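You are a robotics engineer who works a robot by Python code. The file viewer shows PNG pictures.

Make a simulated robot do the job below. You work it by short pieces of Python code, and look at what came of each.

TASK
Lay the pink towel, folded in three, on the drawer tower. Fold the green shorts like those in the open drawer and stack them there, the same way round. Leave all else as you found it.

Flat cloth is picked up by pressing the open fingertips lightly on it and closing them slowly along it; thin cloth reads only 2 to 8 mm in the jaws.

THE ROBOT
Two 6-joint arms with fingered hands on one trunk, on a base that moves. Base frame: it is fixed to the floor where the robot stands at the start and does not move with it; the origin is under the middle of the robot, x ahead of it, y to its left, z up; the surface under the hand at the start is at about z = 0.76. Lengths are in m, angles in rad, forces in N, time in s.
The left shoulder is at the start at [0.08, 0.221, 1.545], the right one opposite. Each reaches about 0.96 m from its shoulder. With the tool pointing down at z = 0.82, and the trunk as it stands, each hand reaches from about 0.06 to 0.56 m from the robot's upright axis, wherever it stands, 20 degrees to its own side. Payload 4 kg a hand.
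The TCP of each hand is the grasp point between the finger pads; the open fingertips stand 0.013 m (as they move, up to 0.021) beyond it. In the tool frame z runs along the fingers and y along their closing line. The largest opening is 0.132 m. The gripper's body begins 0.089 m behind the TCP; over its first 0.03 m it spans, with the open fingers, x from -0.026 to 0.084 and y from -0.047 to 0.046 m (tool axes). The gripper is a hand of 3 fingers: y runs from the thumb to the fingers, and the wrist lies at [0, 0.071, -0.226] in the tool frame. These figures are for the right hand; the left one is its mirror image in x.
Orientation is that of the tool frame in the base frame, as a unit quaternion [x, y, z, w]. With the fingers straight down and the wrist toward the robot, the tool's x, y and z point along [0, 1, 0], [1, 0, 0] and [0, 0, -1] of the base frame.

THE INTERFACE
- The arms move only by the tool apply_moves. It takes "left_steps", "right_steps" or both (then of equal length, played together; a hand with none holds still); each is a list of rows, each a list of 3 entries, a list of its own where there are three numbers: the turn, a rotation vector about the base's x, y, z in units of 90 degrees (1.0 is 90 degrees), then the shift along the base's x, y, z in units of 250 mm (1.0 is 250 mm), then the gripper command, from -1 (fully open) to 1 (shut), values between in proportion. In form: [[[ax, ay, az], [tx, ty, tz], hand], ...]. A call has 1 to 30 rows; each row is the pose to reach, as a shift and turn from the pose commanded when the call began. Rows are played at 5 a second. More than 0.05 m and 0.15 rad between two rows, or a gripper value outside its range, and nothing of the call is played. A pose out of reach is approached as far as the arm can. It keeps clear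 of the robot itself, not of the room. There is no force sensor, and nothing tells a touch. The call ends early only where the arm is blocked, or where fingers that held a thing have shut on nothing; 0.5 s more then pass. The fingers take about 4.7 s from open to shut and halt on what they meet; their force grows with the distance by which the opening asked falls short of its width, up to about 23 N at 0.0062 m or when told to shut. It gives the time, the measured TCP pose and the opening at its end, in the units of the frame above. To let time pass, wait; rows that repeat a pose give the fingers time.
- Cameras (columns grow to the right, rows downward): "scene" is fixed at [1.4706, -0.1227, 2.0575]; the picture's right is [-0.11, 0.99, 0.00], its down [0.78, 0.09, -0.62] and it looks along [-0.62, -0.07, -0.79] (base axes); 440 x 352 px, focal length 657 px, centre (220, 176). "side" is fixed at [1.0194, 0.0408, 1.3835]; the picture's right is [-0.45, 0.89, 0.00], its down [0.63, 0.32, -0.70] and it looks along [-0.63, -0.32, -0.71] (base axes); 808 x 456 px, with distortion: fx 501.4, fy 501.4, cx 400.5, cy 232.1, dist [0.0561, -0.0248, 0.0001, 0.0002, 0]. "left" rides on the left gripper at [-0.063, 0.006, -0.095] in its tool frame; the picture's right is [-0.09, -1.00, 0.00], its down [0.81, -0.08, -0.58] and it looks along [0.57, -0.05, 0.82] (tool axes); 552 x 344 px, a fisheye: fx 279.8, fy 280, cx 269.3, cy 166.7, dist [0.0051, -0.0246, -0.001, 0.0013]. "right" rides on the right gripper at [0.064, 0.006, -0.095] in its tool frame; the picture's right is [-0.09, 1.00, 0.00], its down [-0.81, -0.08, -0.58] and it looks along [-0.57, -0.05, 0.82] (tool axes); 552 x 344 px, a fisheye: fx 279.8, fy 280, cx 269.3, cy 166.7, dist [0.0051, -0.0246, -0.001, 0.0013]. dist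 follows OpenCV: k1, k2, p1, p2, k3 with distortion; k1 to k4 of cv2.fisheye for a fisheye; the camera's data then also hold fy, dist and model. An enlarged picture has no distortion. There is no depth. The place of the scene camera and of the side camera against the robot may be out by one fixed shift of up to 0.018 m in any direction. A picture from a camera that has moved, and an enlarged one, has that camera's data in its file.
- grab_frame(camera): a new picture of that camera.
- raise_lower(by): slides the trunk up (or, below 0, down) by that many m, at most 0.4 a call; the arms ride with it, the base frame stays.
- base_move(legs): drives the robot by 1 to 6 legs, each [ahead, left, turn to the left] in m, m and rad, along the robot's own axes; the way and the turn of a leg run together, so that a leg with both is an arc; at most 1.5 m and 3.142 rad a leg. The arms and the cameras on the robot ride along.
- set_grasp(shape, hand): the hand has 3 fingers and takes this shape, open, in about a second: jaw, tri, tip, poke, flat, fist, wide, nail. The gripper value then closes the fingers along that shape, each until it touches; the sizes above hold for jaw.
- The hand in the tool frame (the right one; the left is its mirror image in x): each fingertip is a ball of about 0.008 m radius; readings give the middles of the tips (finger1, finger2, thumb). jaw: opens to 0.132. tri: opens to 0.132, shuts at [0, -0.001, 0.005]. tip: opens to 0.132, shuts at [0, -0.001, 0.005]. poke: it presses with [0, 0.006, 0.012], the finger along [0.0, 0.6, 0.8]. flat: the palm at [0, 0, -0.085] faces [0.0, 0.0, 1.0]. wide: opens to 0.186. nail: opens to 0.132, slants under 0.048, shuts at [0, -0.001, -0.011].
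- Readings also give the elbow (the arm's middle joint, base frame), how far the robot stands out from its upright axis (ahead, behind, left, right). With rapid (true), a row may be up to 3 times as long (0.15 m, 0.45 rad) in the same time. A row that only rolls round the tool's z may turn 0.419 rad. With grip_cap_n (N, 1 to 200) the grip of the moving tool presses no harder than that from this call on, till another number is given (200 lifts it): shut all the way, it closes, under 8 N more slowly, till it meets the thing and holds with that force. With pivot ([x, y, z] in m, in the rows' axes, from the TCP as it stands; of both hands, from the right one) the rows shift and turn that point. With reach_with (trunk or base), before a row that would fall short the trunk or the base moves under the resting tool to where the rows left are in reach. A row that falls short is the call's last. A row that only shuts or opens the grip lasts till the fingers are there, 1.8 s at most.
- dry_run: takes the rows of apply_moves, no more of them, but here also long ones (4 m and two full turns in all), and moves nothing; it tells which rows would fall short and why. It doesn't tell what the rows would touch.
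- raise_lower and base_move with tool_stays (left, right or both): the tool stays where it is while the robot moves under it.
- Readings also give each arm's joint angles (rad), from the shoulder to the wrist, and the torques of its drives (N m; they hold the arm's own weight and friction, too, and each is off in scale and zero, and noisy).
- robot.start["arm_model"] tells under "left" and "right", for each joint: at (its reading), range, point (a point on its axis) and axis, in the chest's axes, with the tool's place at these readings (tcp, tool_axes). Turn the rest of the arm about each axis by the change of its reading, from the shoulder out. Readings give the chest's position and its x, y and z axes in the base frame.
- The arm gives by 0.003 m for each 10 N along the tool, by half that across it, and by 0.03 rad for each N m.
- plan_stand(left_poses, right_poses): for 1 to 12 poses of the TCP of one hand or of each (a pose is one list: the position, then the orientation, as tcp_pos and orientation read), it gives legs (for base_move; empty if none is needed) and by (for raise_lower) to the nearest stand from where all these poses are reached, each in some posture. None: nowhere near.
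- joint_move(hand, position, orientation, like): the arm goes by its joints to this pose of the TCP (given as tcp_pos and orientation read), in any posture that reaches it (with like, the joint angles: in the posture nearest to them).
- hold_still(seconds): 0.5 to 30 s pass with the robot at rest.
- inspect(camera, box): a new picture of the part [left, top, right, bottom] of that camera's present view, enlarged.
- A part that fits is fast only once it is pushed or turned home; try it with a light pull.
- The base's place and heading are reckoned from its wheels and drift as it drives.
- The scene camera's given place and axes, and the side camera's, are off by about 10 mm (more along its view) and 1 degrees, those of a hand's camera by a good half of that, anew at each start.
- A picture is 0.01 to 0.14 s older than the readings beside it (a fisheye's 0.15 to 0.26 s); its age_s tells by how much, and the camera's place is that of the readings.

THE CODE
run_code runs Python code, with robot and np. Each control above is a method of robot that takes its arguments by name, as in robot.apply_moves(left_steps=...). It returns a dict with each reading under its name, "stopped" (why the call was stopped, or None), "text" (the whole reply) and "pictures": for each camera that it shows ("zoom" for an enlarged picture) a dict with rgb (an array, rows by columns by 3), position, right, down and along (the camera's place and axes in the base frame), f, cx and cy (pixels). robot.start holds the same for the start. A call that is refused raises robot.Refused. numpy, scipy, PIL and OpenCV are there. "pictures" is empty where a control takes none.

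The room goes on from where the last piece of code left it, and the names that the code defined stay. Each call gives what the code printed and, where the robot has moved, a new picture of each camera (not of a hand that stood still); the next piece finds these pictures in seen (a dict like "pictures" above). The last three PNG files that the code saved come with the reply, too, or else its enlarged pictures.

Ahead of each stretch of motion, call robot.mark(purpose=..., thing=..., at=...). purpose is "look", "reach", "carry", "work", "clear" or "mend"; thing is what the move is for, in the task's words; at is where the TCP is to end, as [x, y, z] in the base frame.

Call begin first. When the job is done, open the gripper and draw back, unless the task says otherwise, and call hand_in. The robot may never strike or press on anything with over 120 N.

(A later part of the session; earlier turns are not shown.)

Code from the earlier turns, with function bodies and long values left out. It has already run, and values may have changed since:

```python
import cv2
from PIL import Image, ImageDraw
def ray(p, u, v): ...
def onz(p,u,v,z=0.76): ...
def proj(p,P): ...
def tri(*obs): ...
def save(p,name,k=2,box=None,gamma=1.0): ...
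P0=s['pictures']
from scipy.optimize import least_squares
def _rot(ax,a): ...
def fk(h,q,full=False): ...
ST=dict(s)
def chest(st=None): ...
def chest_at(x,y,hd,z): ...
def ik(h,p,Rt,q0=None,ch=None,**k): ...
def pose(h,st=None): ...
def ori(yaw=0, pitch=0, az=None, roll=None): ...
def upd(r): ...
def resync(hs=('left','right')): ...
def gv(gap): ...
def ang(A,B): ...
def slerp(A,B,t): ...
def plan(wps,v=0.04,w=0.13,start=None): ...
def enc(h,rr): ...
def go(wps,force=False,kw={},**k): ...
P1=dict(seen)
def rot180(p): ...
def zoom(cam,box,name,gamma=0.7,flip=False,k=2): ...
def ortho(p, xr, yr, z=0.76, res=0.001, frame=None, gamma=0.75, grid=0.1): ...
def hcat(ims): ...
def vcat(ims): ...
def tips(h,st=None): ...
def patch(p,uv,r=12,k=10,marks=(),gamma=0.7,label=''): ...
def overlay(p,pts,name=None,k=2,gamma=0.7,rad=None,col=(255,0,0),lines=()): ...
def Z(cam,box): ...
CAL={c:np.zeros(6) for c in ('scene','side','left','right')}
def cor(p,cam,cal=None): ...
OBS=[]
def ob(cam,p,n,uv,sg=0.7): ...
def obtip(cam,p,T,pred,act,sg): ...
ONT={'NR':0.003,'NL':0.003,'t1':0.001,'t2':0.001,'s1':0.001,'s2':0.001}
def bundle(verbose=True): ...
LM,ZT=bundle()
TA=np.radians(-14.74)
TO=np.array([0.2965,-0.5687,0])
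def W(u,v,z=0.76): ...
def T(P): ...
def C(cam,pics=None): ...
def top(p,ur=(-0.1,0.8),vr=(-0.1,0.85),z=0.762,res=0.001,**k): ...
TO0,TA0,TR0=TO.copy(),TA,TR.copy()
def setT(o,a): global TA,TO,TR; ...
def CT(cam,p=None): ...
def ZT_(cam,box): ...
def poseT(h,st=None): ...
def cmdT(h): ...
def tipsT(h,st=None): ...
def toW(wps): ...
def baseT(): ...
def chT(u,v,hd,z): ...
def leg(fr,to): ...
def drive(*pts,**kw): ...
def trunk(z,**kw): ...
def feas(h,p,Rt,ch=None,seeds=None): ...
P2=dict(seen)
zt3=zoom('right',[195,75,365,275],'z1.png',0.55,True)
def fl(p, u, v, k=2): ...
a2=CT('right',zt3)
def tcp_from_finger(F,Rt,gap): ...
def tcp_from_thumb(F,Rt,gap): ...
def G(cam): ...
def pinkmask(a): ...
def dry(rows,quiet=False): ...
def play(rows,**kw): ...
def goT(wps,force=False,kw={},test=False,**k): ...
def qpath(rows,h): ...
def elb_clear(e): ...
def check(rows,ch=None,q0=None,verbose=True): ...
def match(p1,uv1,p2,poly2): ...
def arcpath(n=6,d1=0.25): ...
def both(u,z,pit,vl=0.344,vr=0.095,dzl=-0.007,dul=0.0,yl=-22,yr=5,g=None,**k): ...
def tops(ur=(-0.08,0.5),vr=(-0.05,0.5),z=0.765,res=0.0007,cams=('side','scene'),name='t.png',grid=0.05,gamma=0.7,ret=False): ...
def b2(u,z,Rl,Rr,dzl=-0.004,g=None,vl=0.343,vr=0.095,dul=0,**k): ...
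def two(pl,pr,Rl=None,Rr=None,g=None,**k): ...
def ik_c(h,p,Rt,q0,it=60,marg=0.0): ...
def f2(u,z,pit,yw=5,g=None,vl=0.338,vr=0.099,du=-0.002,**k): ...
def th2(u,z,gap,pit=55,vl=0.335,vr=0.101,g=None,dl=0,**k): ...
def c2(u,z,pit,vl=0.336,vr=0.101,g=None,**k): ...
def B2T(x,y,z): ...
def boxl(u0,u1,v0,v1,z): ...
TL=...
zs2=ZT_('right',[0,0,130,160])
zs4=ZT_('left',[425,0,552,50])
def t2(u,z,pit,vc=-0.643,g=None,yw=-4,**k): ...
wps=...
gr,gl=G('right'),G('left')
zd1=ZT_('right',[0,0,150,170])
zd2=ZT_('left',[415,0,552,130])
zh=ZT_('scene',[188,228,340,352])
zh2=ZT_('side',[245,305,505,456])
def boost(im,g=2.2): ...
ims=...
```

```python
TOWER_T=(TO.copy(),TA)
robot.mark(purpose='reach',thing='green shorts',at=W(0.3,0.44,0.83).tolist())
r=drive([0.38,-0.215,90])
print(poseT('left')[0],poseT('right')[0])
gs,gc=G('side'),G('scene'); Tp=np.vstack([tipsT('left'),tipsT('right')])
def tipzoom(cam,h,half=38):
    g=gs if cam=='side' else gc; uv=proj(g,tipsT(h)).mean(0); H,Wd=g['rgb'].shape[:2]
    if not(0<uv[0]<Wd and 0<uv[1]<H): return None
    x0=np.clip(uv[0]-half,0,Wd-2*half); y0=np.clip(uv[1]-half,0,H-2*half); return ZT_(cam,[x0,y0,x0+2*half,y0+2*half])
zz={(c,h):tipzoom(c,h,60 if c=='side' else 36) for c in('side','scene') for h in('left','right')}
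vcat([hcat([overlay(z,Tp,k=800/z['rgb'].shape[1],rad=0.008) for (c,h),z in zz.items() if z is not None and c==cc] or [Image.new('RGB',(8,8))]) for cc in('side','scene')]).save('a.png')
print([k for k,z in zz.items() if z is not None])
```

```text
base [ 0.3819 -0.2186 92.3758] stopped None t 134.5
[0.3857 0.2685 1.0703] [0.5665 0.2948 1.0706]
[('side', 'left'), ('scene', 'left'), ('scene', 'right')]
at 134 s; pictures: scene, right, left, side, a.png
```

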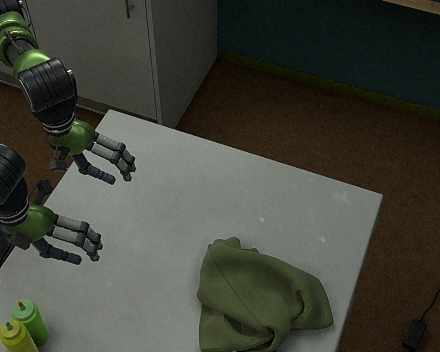

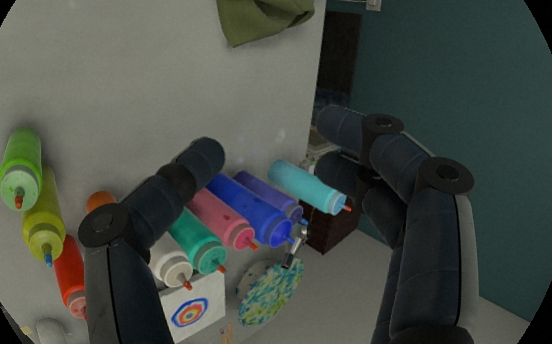

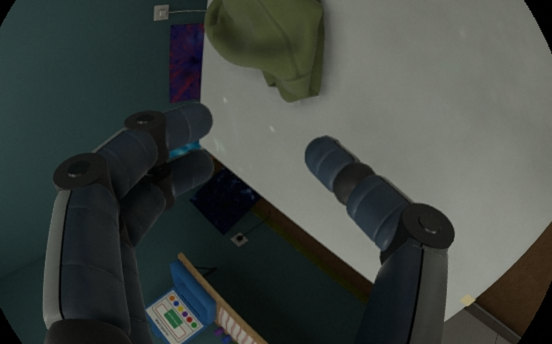

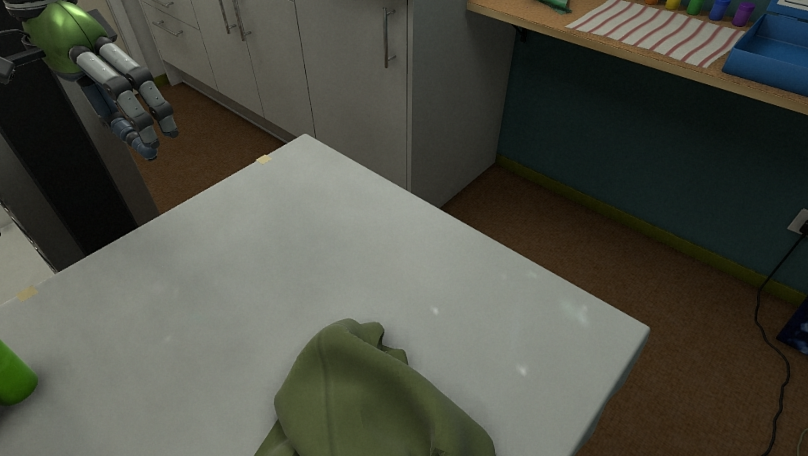

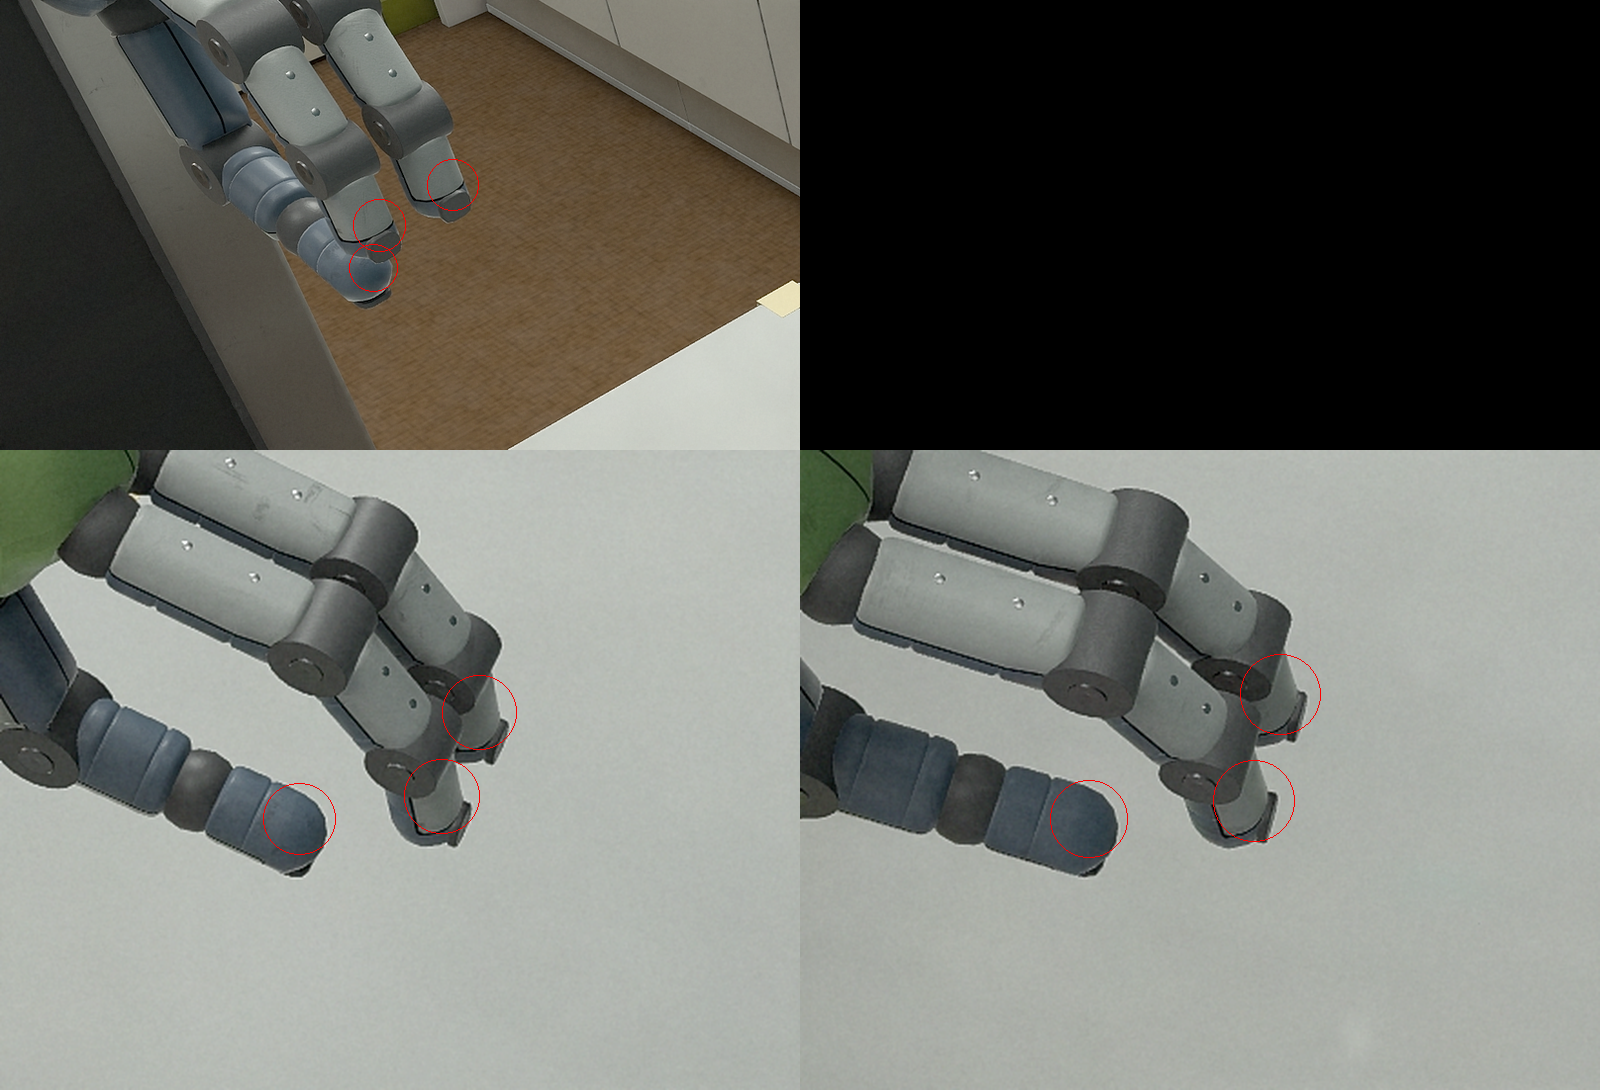

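```python
def reloc(obs,hobs=(),prior=(0.02,0.02,0.01)):
    # obs: (fixed cam in T, tip position in T as now reckoned, pixel, sigma); hobs: (hand cam in T, true point, pixel, sigma)
    b=baseT(); c=np.array([b[0],b[1],0])
    def tf(P,x): return (np.asarray(P)-c)@_rot([0,0,1],x[2]).T+c+[x[0],x[1],0]
    def itf(P,x): return (np.asarray(P)-c-[x[0],x[1],0])@_rot([0,0,1],x[2])+c
    def res(x):
        r=[]
        for p,P,uv,sg in obs: r+=list((proj(p,tf(P,x))-uv)/sg)
        for p,P,uv,sg in hobs: r+=list((proj(p,itf(P,x))-uv)/sg)
        return np.r_[r,np.array(x)/prior]
    o=least_squares(res,[0,0,0],x_scale=0.01); x=o.x
    org=W(*itf([0,0,0],x)); setT(org,TA-x[2]); print('shift',x,'rms',np.sqrt(np.mean(o.fun**2)),'base',baseT())
def near_tip(z,pred,act,k,off,sg=3):
    pred=(np.array(pred)-off)/k; act=(np.array(act)-off)/k; uv=proj(z,Tp); i=np.argmin(np.linalg.norm(uv-pred,axis=1)); return (z,Tp[i],act,sg)
obs=[near_tip(zz['side','left'],p,a,800/808,[0,0]) for p,a in [((453,185),(441,189)),((379,225),(368,229)),((373,268),(363,273))]]
obs+=[near_tip(zz['scene','left'],p,a,800/440,[0,450]) for p,a in [((480,712),(467,727)),((442,796),(428,811)),((299,818),(290,830))]]
obs+=[near_tip(zz['scene','right'],p,a,800/440,[800,450]) for p,a in [((1281,694),(1268,708)),((1254,800),(1230,811)),((1089,818),(1077,824))]]
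reloc(obs)
zl=ZT_('left',[195,0,345,115]); boost(overlay(zl,[],k=2.2,gamma=0.55),1.8).save('a.png')
zl2=ZT_('left',[250,30,335,110]); boost(overlay(zl2,[],k=2.2,gamma=0.55),1.8).save('b.png')
zr=ZT_('right',[205,0,325,60]); boost(overlay(zr,[],k=2.2,gamma=0.55),1.8).save('c.png')
```

```text
shift [ 0.0005 -0.0007 -0.0056] rms 0.5559572958406386 base [ 0.3824 -0.2193 92.0529]
at 134 s; pictures: a.png, b.png, c.png
```

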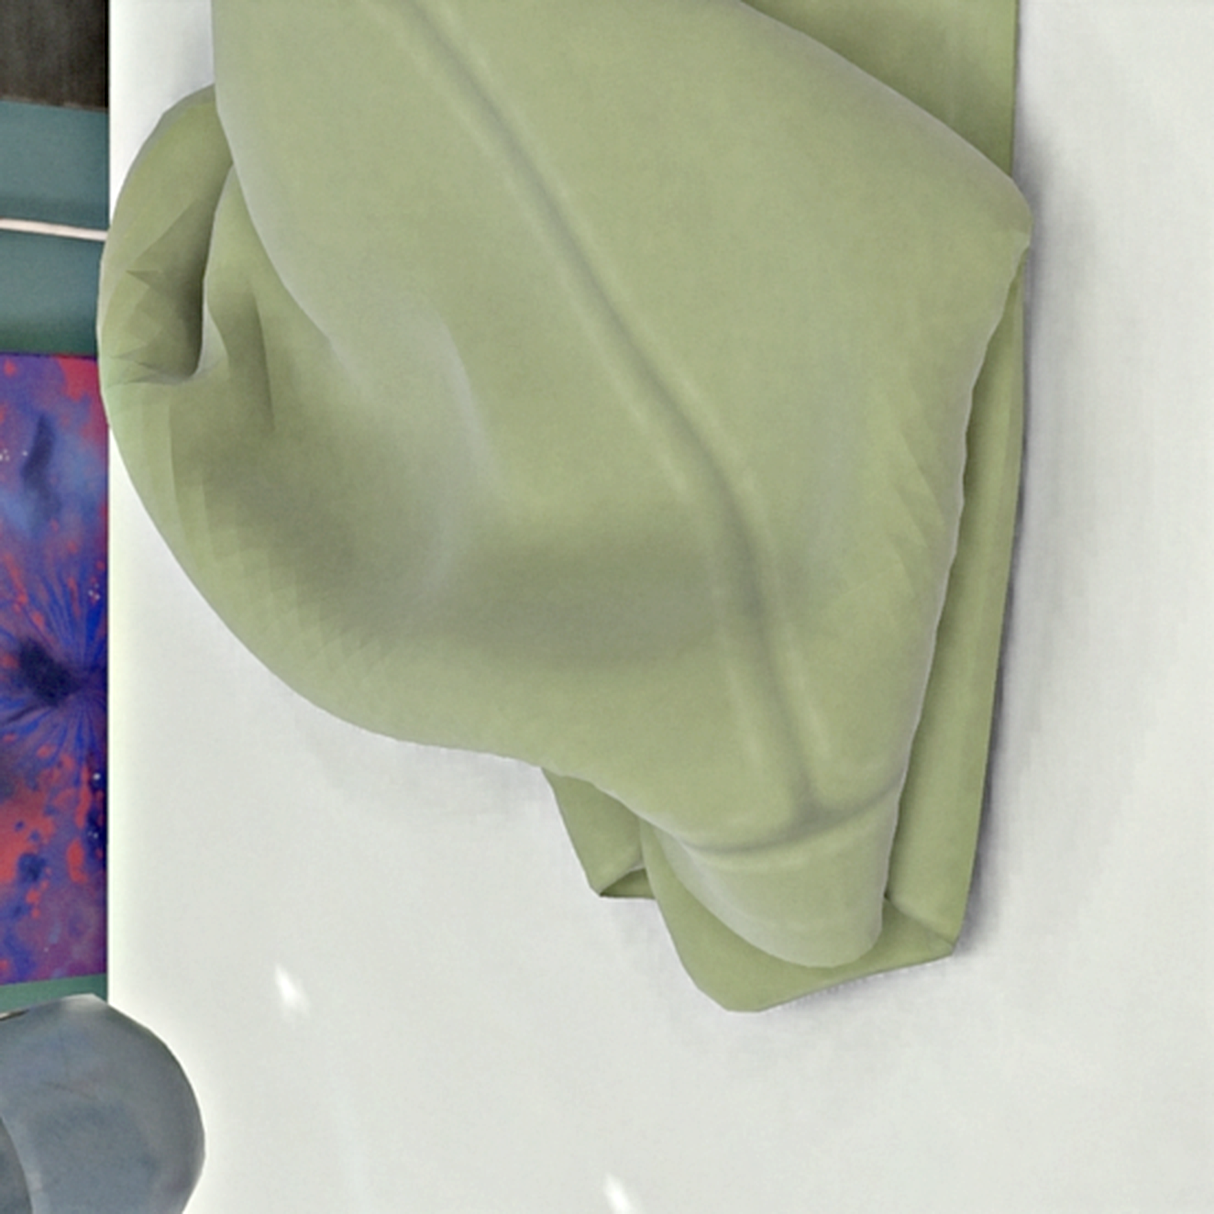

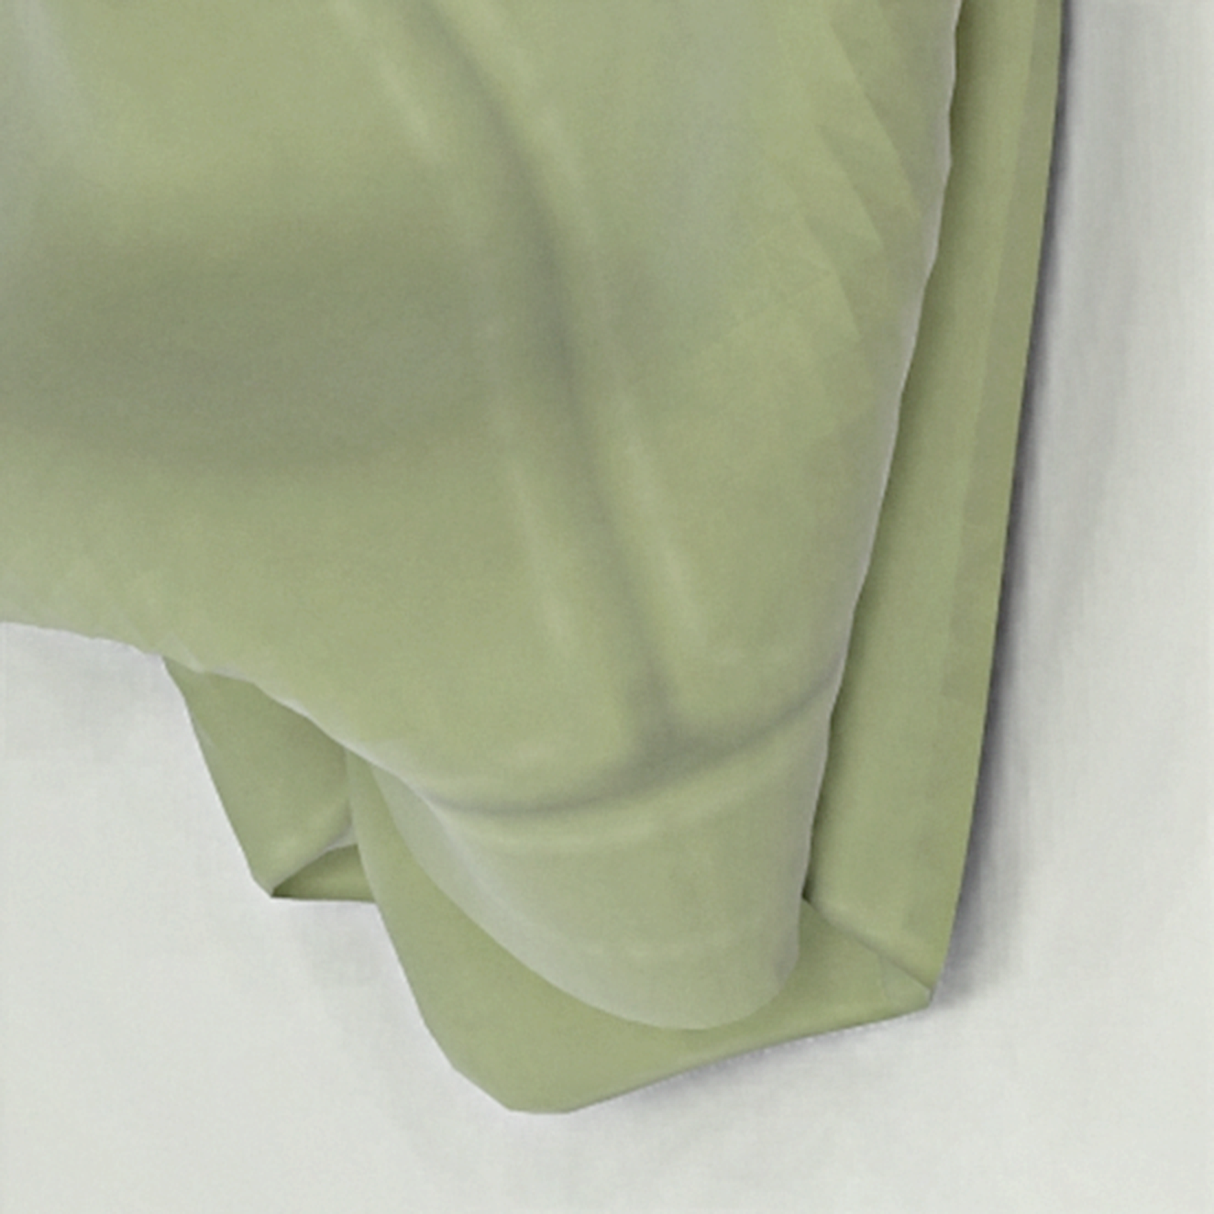

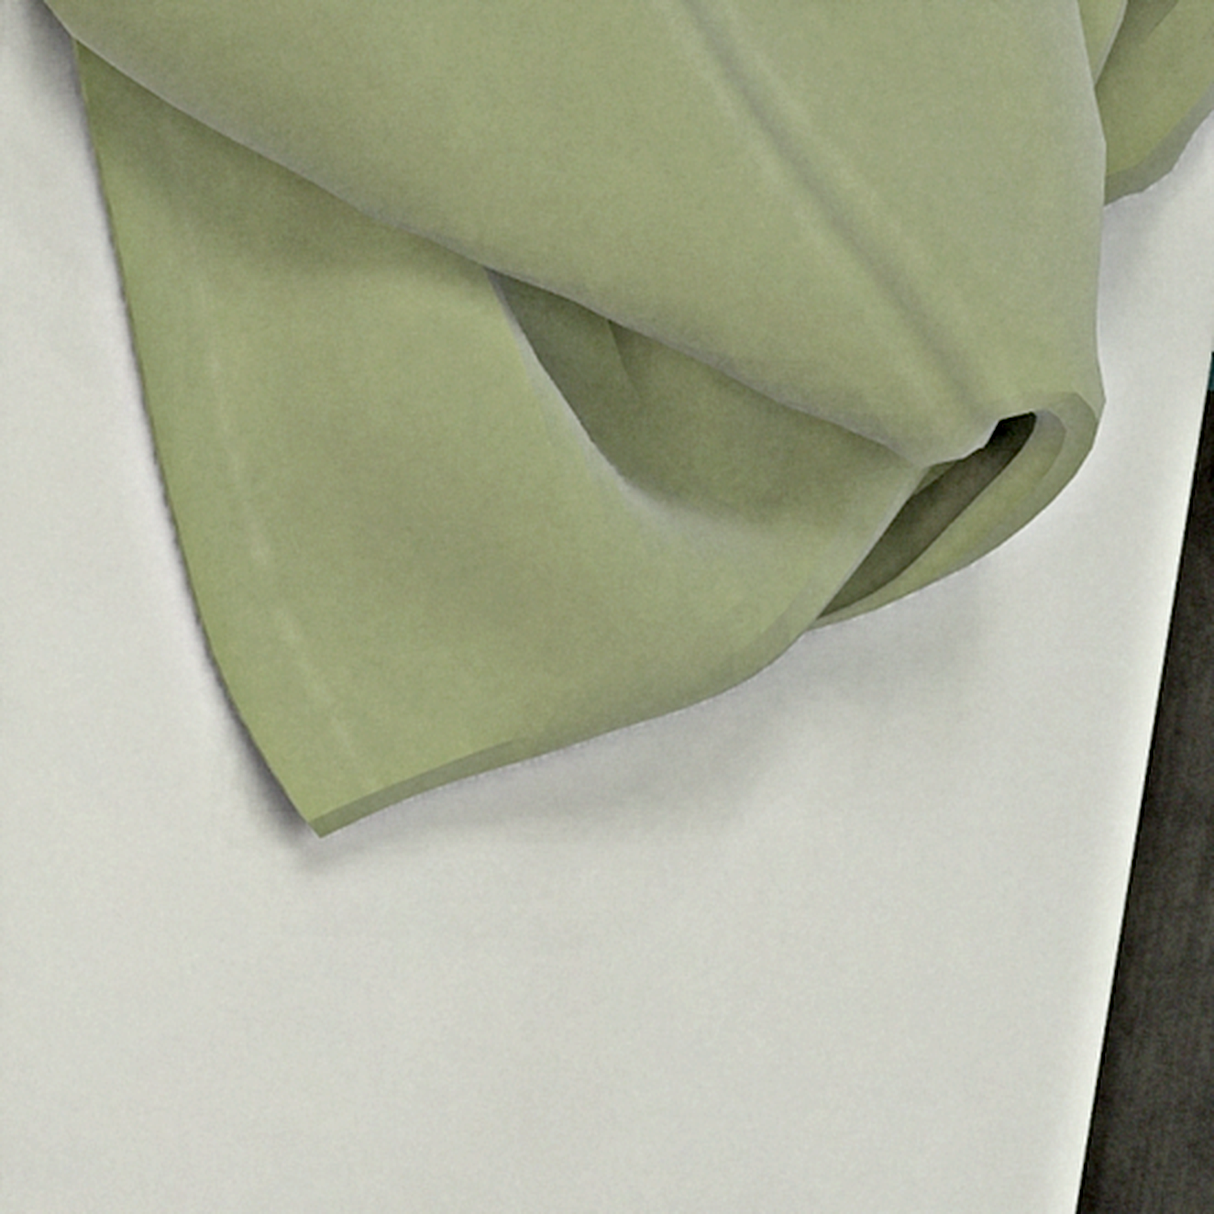

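```python
zh3=ZT_('scene',[195,228,265,284]); zh4=ZT_('side',[300,305,420,385])
hcat([boost(overlay(zh3,[],k=2,gamma=0.55),1.8),boost(overlay(zh4,[],k=1.3,gamma=0.55),1.8)]).save('a.png')
def epi(p1,uv,p2,zs):
    o,d=ray(p1,*uv); P=[o+d*(z-o[2])/d[2] for z in zs]; return P
J=epi(zl2,(665/2.2,750/2.2),None,np.arange(0.77,0.87,0.01)); K1=epi(zl2,(930/2.2,1000/2.2),None,[0.762,0.772,0.782]); K2=epi(zl2,(275/2.2,895/2.2),None,[0.762,0.772,0.782]); K3=epi(zl2,(700/2.2,1028/2.2),None,np.arange(0.77,0.87,0.01))
hcat([overlay(zh3,J+K1+K2,k=2,gamma=0.55),overlay(zh4,J+K1+K2,k=1.3,gamma=0.55)]).save('b.png')
print(np.array(J)); print(np.array(K1),np.array(K2)); print(np.array(K3))
```

```text
[[0.3033 0.4592 0.77  ]
 [0.3074 0.4524 0.78  ]
 [0.3116 0.4455 0.79  ]
 [0.3158 0.4387 0.8   ]
 [0.32   0.4319 0.81  ]
 [0.3241 0.4251 0.82  ]
 [0.3283 0.4182 0.83  ]
 [0.3325 0.4114 0.84  ]
 [0.3366 0.4046 0.85  ]
 [0.3408 0.3978 0.86  ]]
[[0.2861 0.4175 0.762 ]
 [0.2907 0.4119 0.772 ]
 [0.2952 0.4063 0.782 ]] [[0.256  0.5245 0.762 ]
 [0.2613 0.5161 0.772 ]
 [0.2667 0.5077 0.782 ]]
[[0.2725 0.4441 0.77  ]
 [0.2775 0.4376 0.78  ]
 [0.2825 0.4312 0.79  ]
 [0.2875 0.4248 0.8   ]
 [0.2925 0.4184 0.81  ]
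 [0.2975 0.412  0.82  ]
 [0.3025 0.4056 0.83  ]
 [0.3075 0.3991 0.84  ]
 [0.3125 0.3927 0.85  ]
 [0.3175 0.3863 0.86  ]]
at 134 s; pictures: a.png, b.png
```

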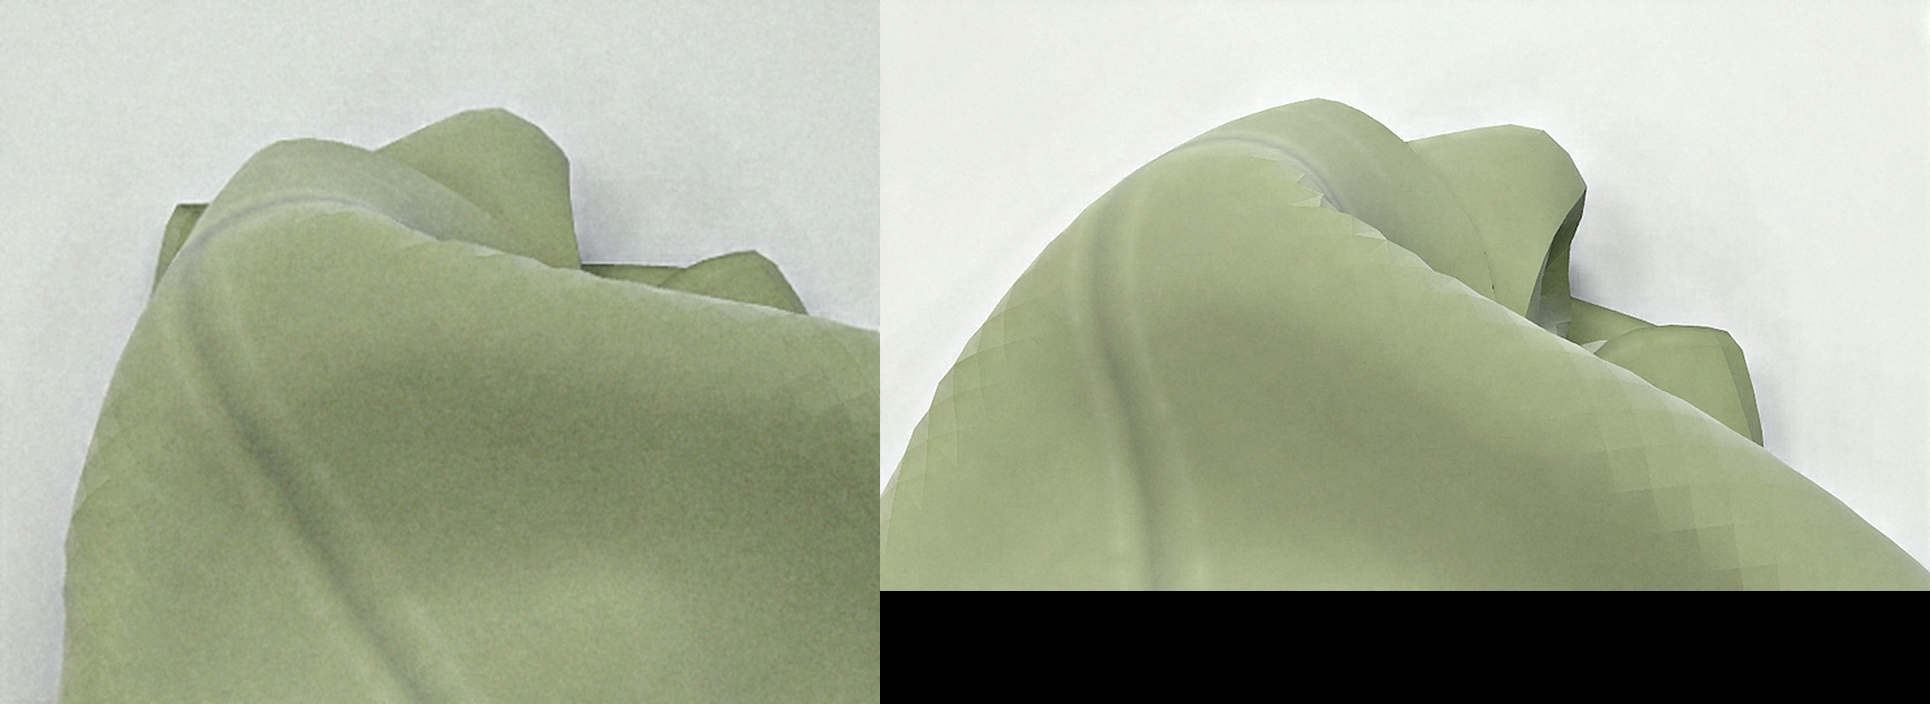

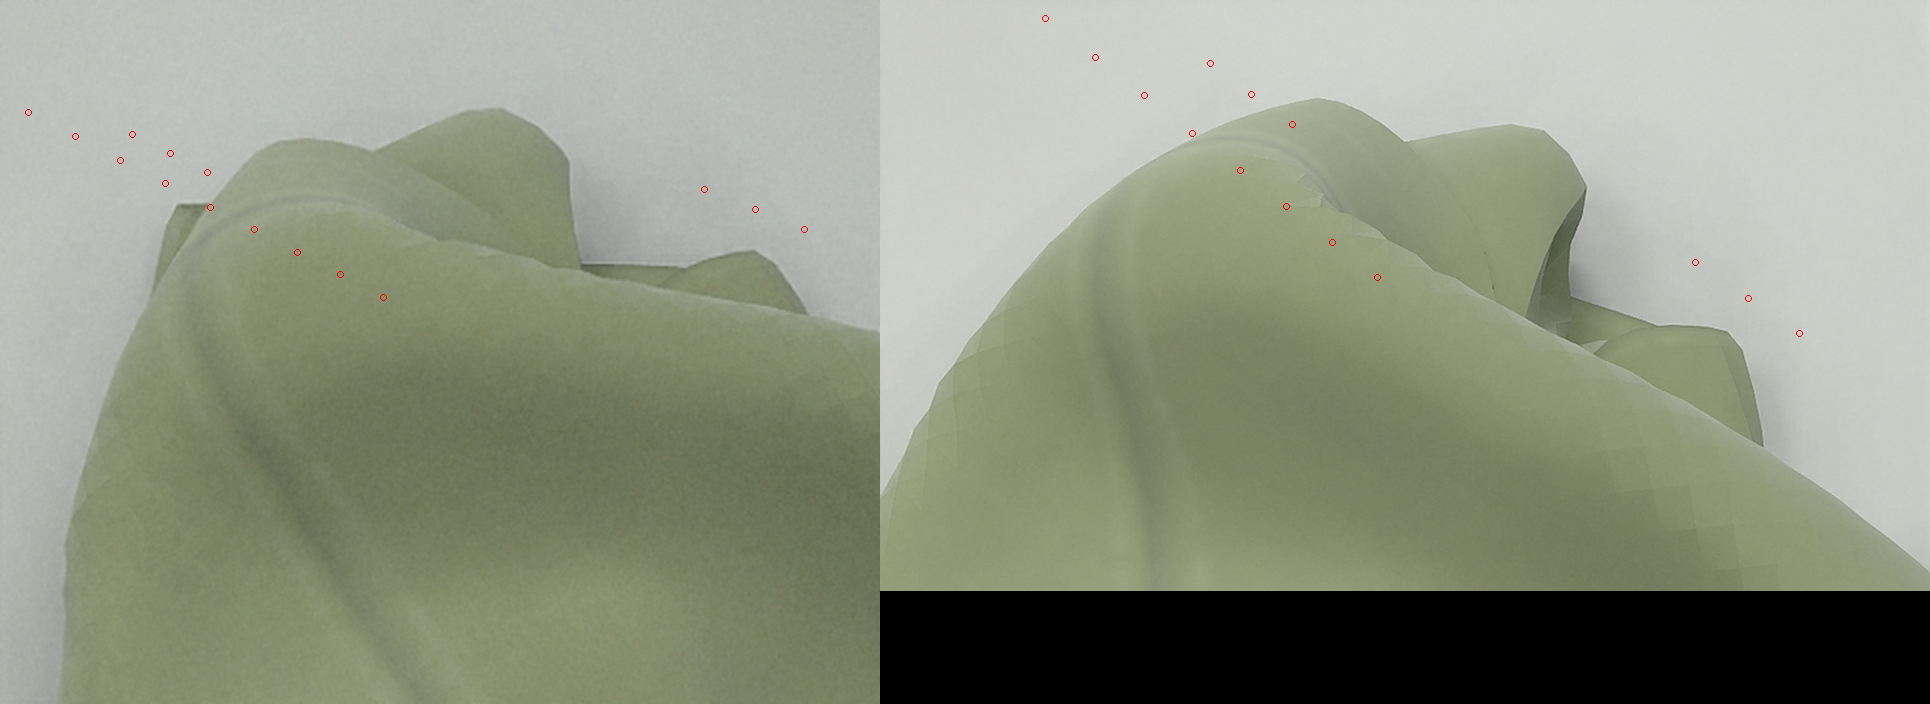

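```python
LT={k:(v-TO0)@TR0 for k,v in LM.items()}
gl,gr=G('left'),G('right')
items=[('l s1',gl,'s1'),('l s2',gl,'s2'),('l t1',gl,'t1'),('l NL',gl,'NL'),('r g',gr,'g'),('r te',gr,'te')]
ims=[patch(p,proj(p,LT[n]),12,10,marks=[proj(p,LT[n])],label=l) for l,p,n in items]
hcat(ims).save('a.png')
print({n:proj(p,LT[n]) for l,p,n in items})
```

```text
{'s1': array([270.5828, 123.8467]), 's2': array([223.6093,  94.776 ]), 't1': array([467.4393, 296.6539]), 'NL': array([197.5735, 139.3079]), 'g': array([ 18.2258, 206.9599]), 'te': array([221.1993, 274.2433])}
at 134 s; pictures: a.png
```

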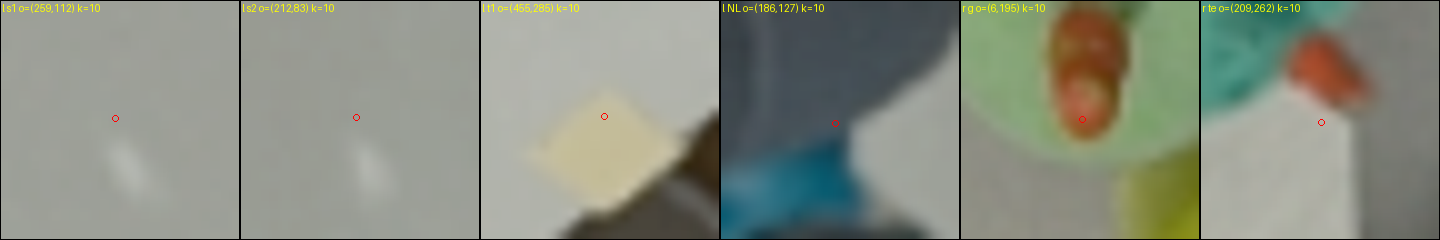

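```python
def rawfixed(z):
    c=z['cam']; q={k:P0[c][k] for k in('position','right','down','along')}; q.update({k:z[k] for k in('f','cx','cy')}); return q
OBS2=[(c,p,n,uv,sg,0) for c,p,n,uv,sg in OBS]
for z,P,uv,sg in obs: OBS2.append((z['cam'],rawfixed(z),TO0+TR0@P,uv,3,1))
rl={k:v for k,v in robot.grab_frame(camera='left')['pictures']['left'].items() if k!='rgb'}; rr={k:v for k,v in robot.grab_frame(camera='right')['pictures']['right'].items() if k!='rgb'}
for n,uv in dict(s1=(271.7,128.7),s2=(225.0,100.0),t1=(467.6,300.2)).items(): OBS2.append(('left',rl,n,np.array(uv),0.7,1))
for n,uv in dict(g=(18.8,201.7),te=(221.8,269)).items(): OBS2.append(('right',rr,n,np.array(uv),1,1))
rzl=Z('left',[250,30,335,110]); rzl={k:v for k,v in rzl.items() if k!='rgb'}
OBS2+=[('left',rzl,'K1',np.array([930,1000])/2.2,3,1),('scene',rawfixed(zh3),'K1',np.array([177,205])/2,2,0)]
OBS2+=[('left',rzl,'K2',np.array([275,895])/2.2,4,1),('scene',rawfixed(zh3),'K2',np.array([756,251])/2,4,0),('side',rawfixed(zh4),'K2',np.array([1728-880,330])/1.3,6,0)]
STC={1:np.array(ST['robot x, y, heading'][:2]+[0])}
def bundle2():
    names=sorted({o[2] for o in OBS2 if isinstance(o[2],str)}); cams=list(CAL); ns=len(STC)
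    X0=[tri(*[(cor(p,c),*uv) for c,p,n,uv,sg,st in OBS2 if isinstance(n,str) and n==nm])[0] for nm in names]
    def fw(P,st,D): 
        if st==0: return P
        x=D[st-1]; return _rot([0,0,1],x[2])@(P-STC[st])+STC[st]+[x[0],x[1],0]
    def bw(P,st,D):
        if st==0: return P
        x=D[st-1]; return _rot([0,0,1],-x[2])@(P-STC[st]-[x[0],x[1],0])+STC[st]
    def res(x):
        cal={c:x[6*i:6*i+6] for i,c in enumerate(cams)}; zt=x[24]; D=x[25:25+3*ns].reshape(-1,3); X=dict(zip(names,x[25+3*ns:].reshape(-1,3))); r=[]
        for c,p,n,uv,sg,st in OBS2:
            fixed=c in('scene','side')
            P=(X[n] if fixed else bw(X[n],st,D)) if isinstance(n,str) else (fw(n,st,D) if fixed else n)
            r+=list((proj(cor(p,c,cal),P)-uv)/sg)
        for c in cams: r+=list(cal[c]/(np.array([.015,.015,.02,.015,.015,.015]) if c in('scene','side') else np.array([.004,.004,.005,.008,.008,.008])))
        for n,sg in ONT.items(): r.append((X[n][2]-zt)/sg)
        r.append((zt-0.76)/0.001); r+=list((D/[0.02,0.02,0.02]).ravel())
        return np.array(r)
    o=least_squares(res,np.r_[np.concatenate([CAL[c] for c in cams]),0.76,np.zeros(3*ns),np.ravel(X0)],loss='soft_l1',x_scale=0.01)
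    cal={c:o.x[6*i:6*i+6] for i,c in enumerate(cams)}; D=o.x[25:25+3*ns].reshape(-1,3); X=dict(zip(names,o.x[25+3*ns:].reshape(-1,3)))
    print(cal,'zt',o.x[24],'D',D,'rms',np.sqrt(np.mean(o.fun**2)),'max',np.abs(o.fun).max())
    print({k:((v-TO0)@TR0).round(4) for k,v in X.items()})
    print([(c,n if isinstance(n,str) else 'tip',st,o.fun[2*i:2*i+2].round(1).tolist()) for i,(c,p,n,uv,sg,st) in enumerate(OBS2) if np.abs(o.fun[2*i:2*i+2]).max()>1.3])
    return cal,D,X,bw
cal2,D2,X2,bw=bundle2()
```

```text
{'scene': array([-0.0081, -0.0001, -0.0164, -0.0135, -0.0023, -0.0179]), 'side': array([-0.011 ,  0.0011,  0.0001,  0.0015, -0.0022,  0.0051]), 'left': array([ 0.0056,  0.0044, -0.0034,  0.0087,  0.0052, -0.0005]), 'right': array([-0.0015,  0.0018, -0.0026,  0.002 ,  0.0118, -0.0135])} zt 0.7598954257888967 D [[-0.0023  0.0018 -0.0142]] rms 0.5828677451073804 max 1.945694191444839
{'K1': array([0.2966, 0.4161, 0.7682]), 'K2': array([0.269 , 0.5184, 0.7724]), 'NL': array([-0.0019,  0.7573,  0.7582]), 'NR': array([-0.0007, -0.0007,  0.7596]), 'bk': array([ 0.3505, -1.2865,  0.1406]), 'g': array([0.6394, 0.1648, 0.9109]), 'pk': array([1.3166, 0.3317, 0.9134]), 's1': array([0.1814, 0.505 , 0.76  ]), 's2': array([0.1812, 0.6561, 0.7596]), 'so': array([1.5441, 0.2602, 0.9424]), 't1': array([0.1164, 0.0081, 0.7604]), 't2': array([0.5666, 0.0094, 0.7598]), 'te': array([0.7999, 0.3644, 0.9371])}
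[('left', 'NL', 0, [0.3, 1.7]), ('left', 's1', 0, [1.0, 1.7]), ('scene', 'tip', 1, [-1.8, -0.1]), ('scene', 'tip', 1, [-1.9, 1.0])]
at 134 s; pictures: 234_zoom.png
```

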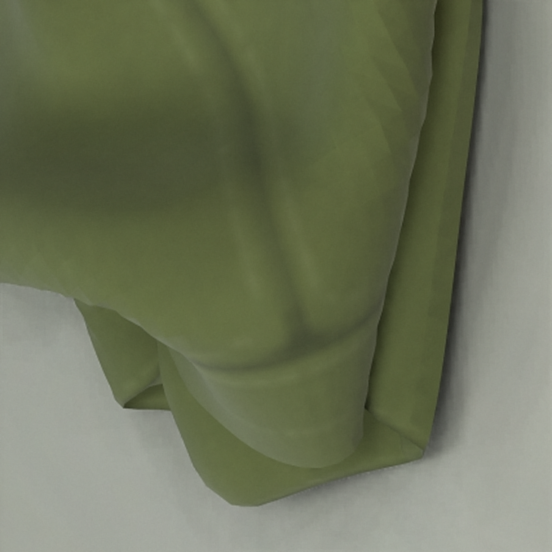

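```python
CAL.update(cal2); setT(bw(TO0,1,D2),TA0-D2[0][2]); LT={k:(v-TO0)@TR0 for k,v in X2.items()}; print(baseT())
zl2=CT('left',{**rzl}); zh3c=CT('scene',rawfixed(zh3)); zh4c=CT('side',rawfixed(zh4))
print('junction',tri((zl2,665/2.2,750/2.2),(zh3c,200/2,245/2),(zh4c,(1110-880)/1.3,200/1.3)))
print('band tip',tri((zl2,620/2.2,1005/2.2),(zh3c,300/2,139/2),(zh4c,(1322-880)/1.3,99/1.3)))
print('seam top',tri((zl2,470/2.2,812/2.2),(zh3c,310/2,197/2),(zh4c,(1250-880)/1.3,138/1.3)))
print('loop',tri((zl2,520/2.2,1108/2.2),(zh3c,490/2,108/2),(zh4c,(1525-880)/1.3,126/1.3)))
for cz in(1.572,1.5,1.45):
    b=baseT(); ch=chT(b[0],b[1],b[2],cz)
    for yw,pit,az in((90,20,90),(90,35,90),(135,25,90),(135,35,70),(180,30,90),(110,35,60)):
        f=feas('left',[0.31,0.435,0.81],ori(yw,pit,az),ch); print(cz,yw,pit,az,f)
```

```text
[ 0.3792 -0.2175 91.5646]
junction (array([0.3322, 0.4323, 0.8127]), [0.0047, 0.0035, 0.0077])
band tip (array([0.2933, 0.4387, 0.7997]), [0.0013, 0.0006, 0.0008])
seam top (array([0.3174, 0.449 , 0.823 ]), [0.0018, 0.0014, 0.0016])
loop (array([0.2641, 0.4635, 0.7816]), [0.0006, 0.0012, 0.0011])
1.572 90 20 90 (False, np.float64(0.3), array([-0.29,  0.66,  0.  ,  0.33,  0.1 , -1.24,  0.22]))
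1.572 90 35 90 (False, np.float64(0.3), array([-0.32,  0.61,  0.  ,  0.33,  0.04, -0.99,  0.27]))
1.572 135 25 90 (False, np.float64(0.3), array([-0.23,  0.62,  0.  ,  0.33,  0.58, -0.98,  0.54]))
1.572 135 35 70 (False, np.float64(0.3), array([-0.16,  0.57,  0.  ,  0.33,  0.82, -0.95,  0.21]))
1.572 180 30 90 (False, np.float64(0.3), array([-0.21,  0.53,  0.  ,  0.33,  1.25, -0.62,  0.58]))
1.572 110 35 60 (False, np.float64(0.3), array([-0.16,  0.6 ,  0.  ,  0.33,  0.57, -1.06,  0.01]))
1.5 90 20 90 (False, np.float64(0.3), array([-0.29,  0.75,  0.  ,  0.33,  0.09, -1.38,  0.23]))
1.5 90 35 90 (True, np.float64(0.59), array([-0.32,  0.55,  0.  ,  0.63,  0.03, -1.26,  0.29]))
1.5 135 25 90 (True, np.float64(0.49), array([-0.22,  0.6 ,  0.  ,  0.53,  0.52, -1.19,  0.66]))
1.5 135 35 70 (True, np.float64(0.62), array([-0.14,  0.49,  0.  ,  0.66,  0.73, -1.17,  0.4 ]))
1.5 180 30 90 (True, np.float64(0.81), array([-0.21,  0.36,  0.  ,  0.85,  0.9 , -0.8 ,  1.04]))
1.5 110 35 60 (True, np.float64(0.45), array([-0.15,  0.6 ,  0.  ,  0.48,  0.54, -1.25,  0.09]))
1.45 90 20 90 (True, np.float64(0.45), array([-0.29,  0.74,  0.  ,  0.48,  0.09, -1.56,  0.25]))
1.45 90 35 90 (True, np.float64(0.52), array([-0.33,  0.46,  0.  ,  0.94,  0.03, -1.48,  0.29]))
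1.45 135 25 90 (True, np.float64(0.61), array([-0.22,  0.49,  0.  ,  0.89,  0.49, -1.4 ,  0.78]))
1.45 135 35 70 (True, np.float64(0.67), array([-0.15,  0.39,  0.  ,  0.98,  0.69, -1.33,  0.55]))
1.45 180 30 90 (True, np.float64(1.07), array([-0.21,  0.29,  0.  ,  1.11,  0.78, -0.93,  1.22]))
1.45 110 35 60 (True, np.float64(0.53), array([-0.15,  0.47,  0.  ,  0.87,  0.52, -1.48,  0.22]))
at 134 s; pictures: none, as the robot has not moved
```

```python
def enh(im,g=7,s1=2.0,s2=30):
    a=np.array(im.convert('L')).astype(float); a=cv2.GaussianBlur(a,(0,0),s1); b=cv2.GaussianBlur(a,(0,0),s2); return Image.fromarray(np.clip((a-b)*g+128,0,255).astype(np.uint8)).convert('RGB')
hcat([enh(ortho(z,(0.90,1.21),(-0.64,-0.46),0.467,0.0003,gamma=0.6,grid=0),14,3,25) for z in(zs4,zd2,zs2)]).save('a.png')
```

```text
at 134 s; pictures: a.png
```

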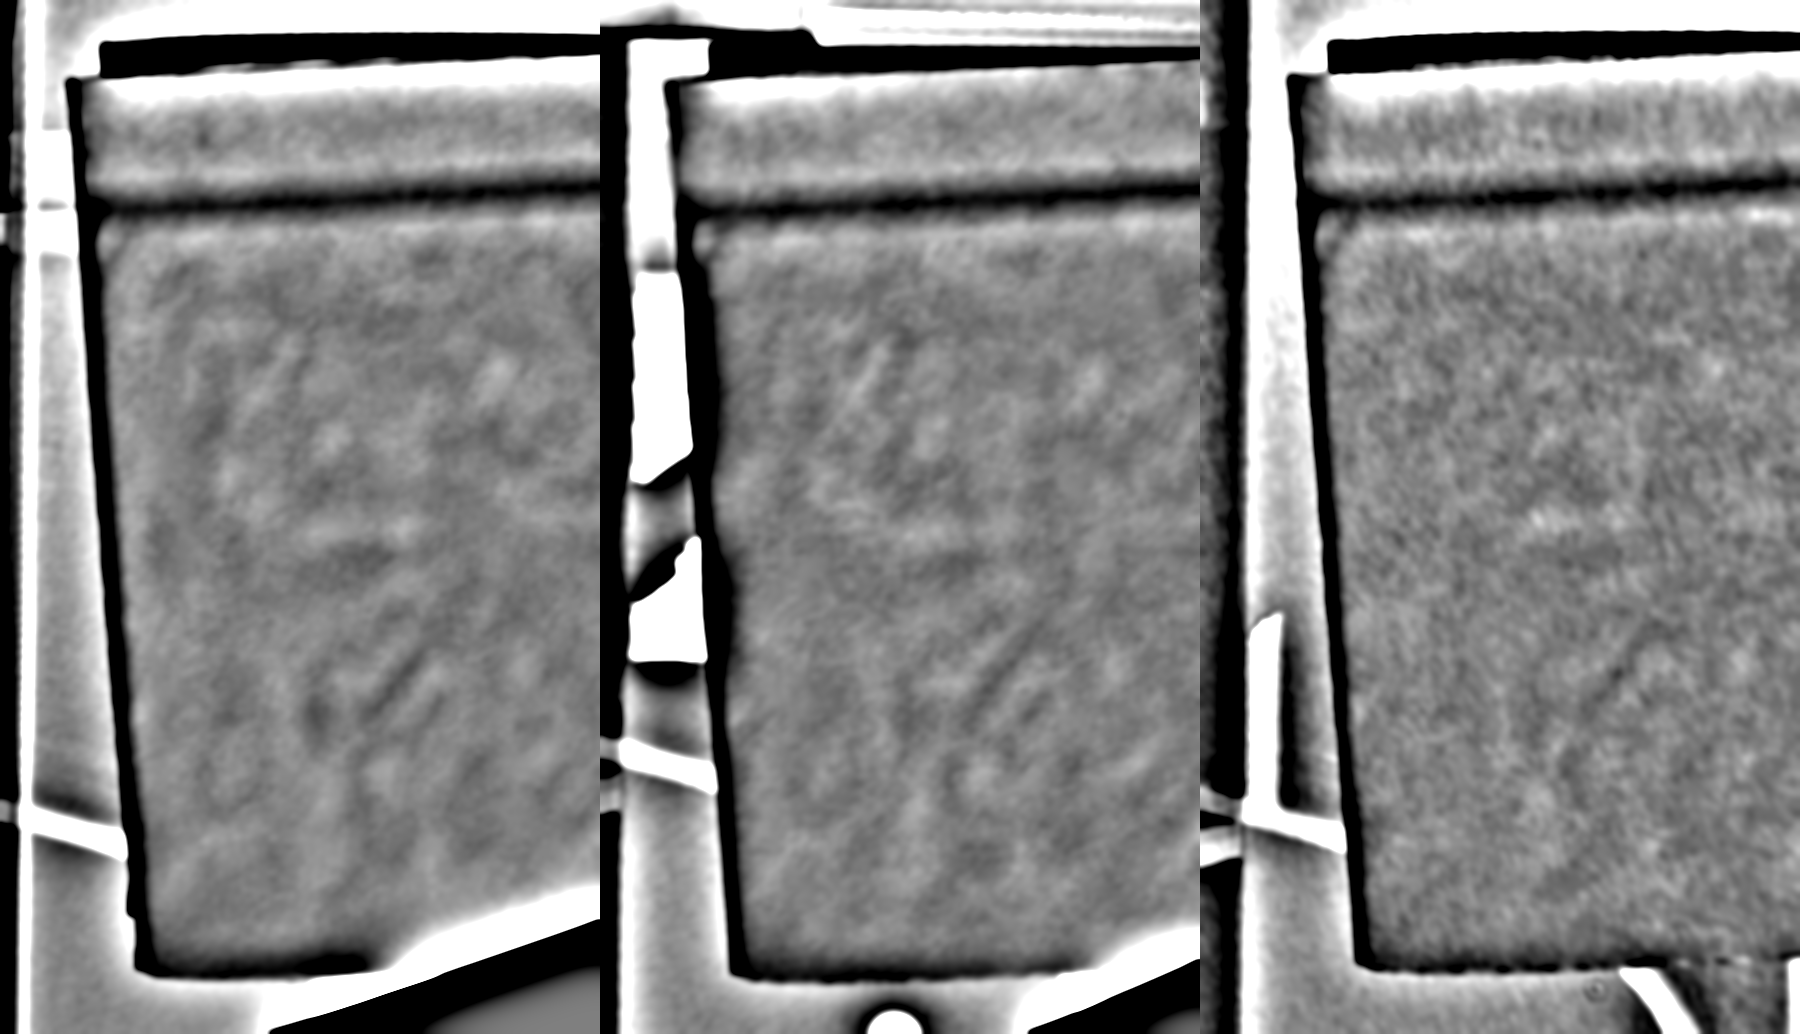

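```python
Rg=ori(100,20,105); pg=np.array([0.311,0.447,0.803])
robot.mark(purpose='reach',thing='green shorts',at=W(*pg).tolist())
b=baseT(); ch=chT(b[0],b[1],b[2],1.43); print(feas('right',pg,Rg,ch),feas('right',pg+[0,0,0.05],Rg,ch))
wps=[{'left':([0.20,0.25,1.08],ori(110,50,70),None),'right':([0.44,0.36,1.04],ori(95,36,98),gv(0.06))},
     {'left':([0.08,0.20,1.10],ori(135,58,55),None),'right':(pg+[0,-0.01,0.19],ori(100,28,105),gv(0.07))}]
r=goT(wps)
if r and not r.get('bad'): trunk(1.43)
zr=ZT_('right',[160,20,400,260]); overlay(zr,[pg,[0.2933,0.4387,0.7997],[0.3174,0.449,0.823]],'a.png',k=2,gamma=0.55)
print(poseT('right')[0],poseT('left')[0])
```

```text
(False, np.float64(0.3), array([-0.43,  0.85,  0.  ,  0.33,  0.12, -1.48,  0.24])) (True, np.float64(0.31), array([-0.42,  0.91,  0.  ,  0.34,  0.12, -1.59,  0.25]))
left 10 rows; bad [(7, 0.007, 0.03), (8, 0.02, 0.08), (9, 0.034, 0.13)] 3 maxjump 0.2 margin 0.0 elbow 0.121 q [ 0.68 -0.22  0.    1.94  1.03 -2.01  0.11]
right 10 rows; bad [] 0 maxjump 0.25 margin 0.1 elbow 0.175 q [-0.44  0.66  0.    0.8   0.1  -1.65  0.27]
DRY: left hand would fall short: row 8, 9, 10 (row 8: joint 5 at its end (1 is at the shoulder); short by 0.014 m and 0.052 rad; the last pose is in reach with the trunk moved by -0.55 m; with reach_with the robot looks for a place from which the rows are in reach)
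not played
[0.5711 0.2933 1.0706] [0.3899 0.2695 1.0703]
at 134 s; pictures: scene, side, a.png
```

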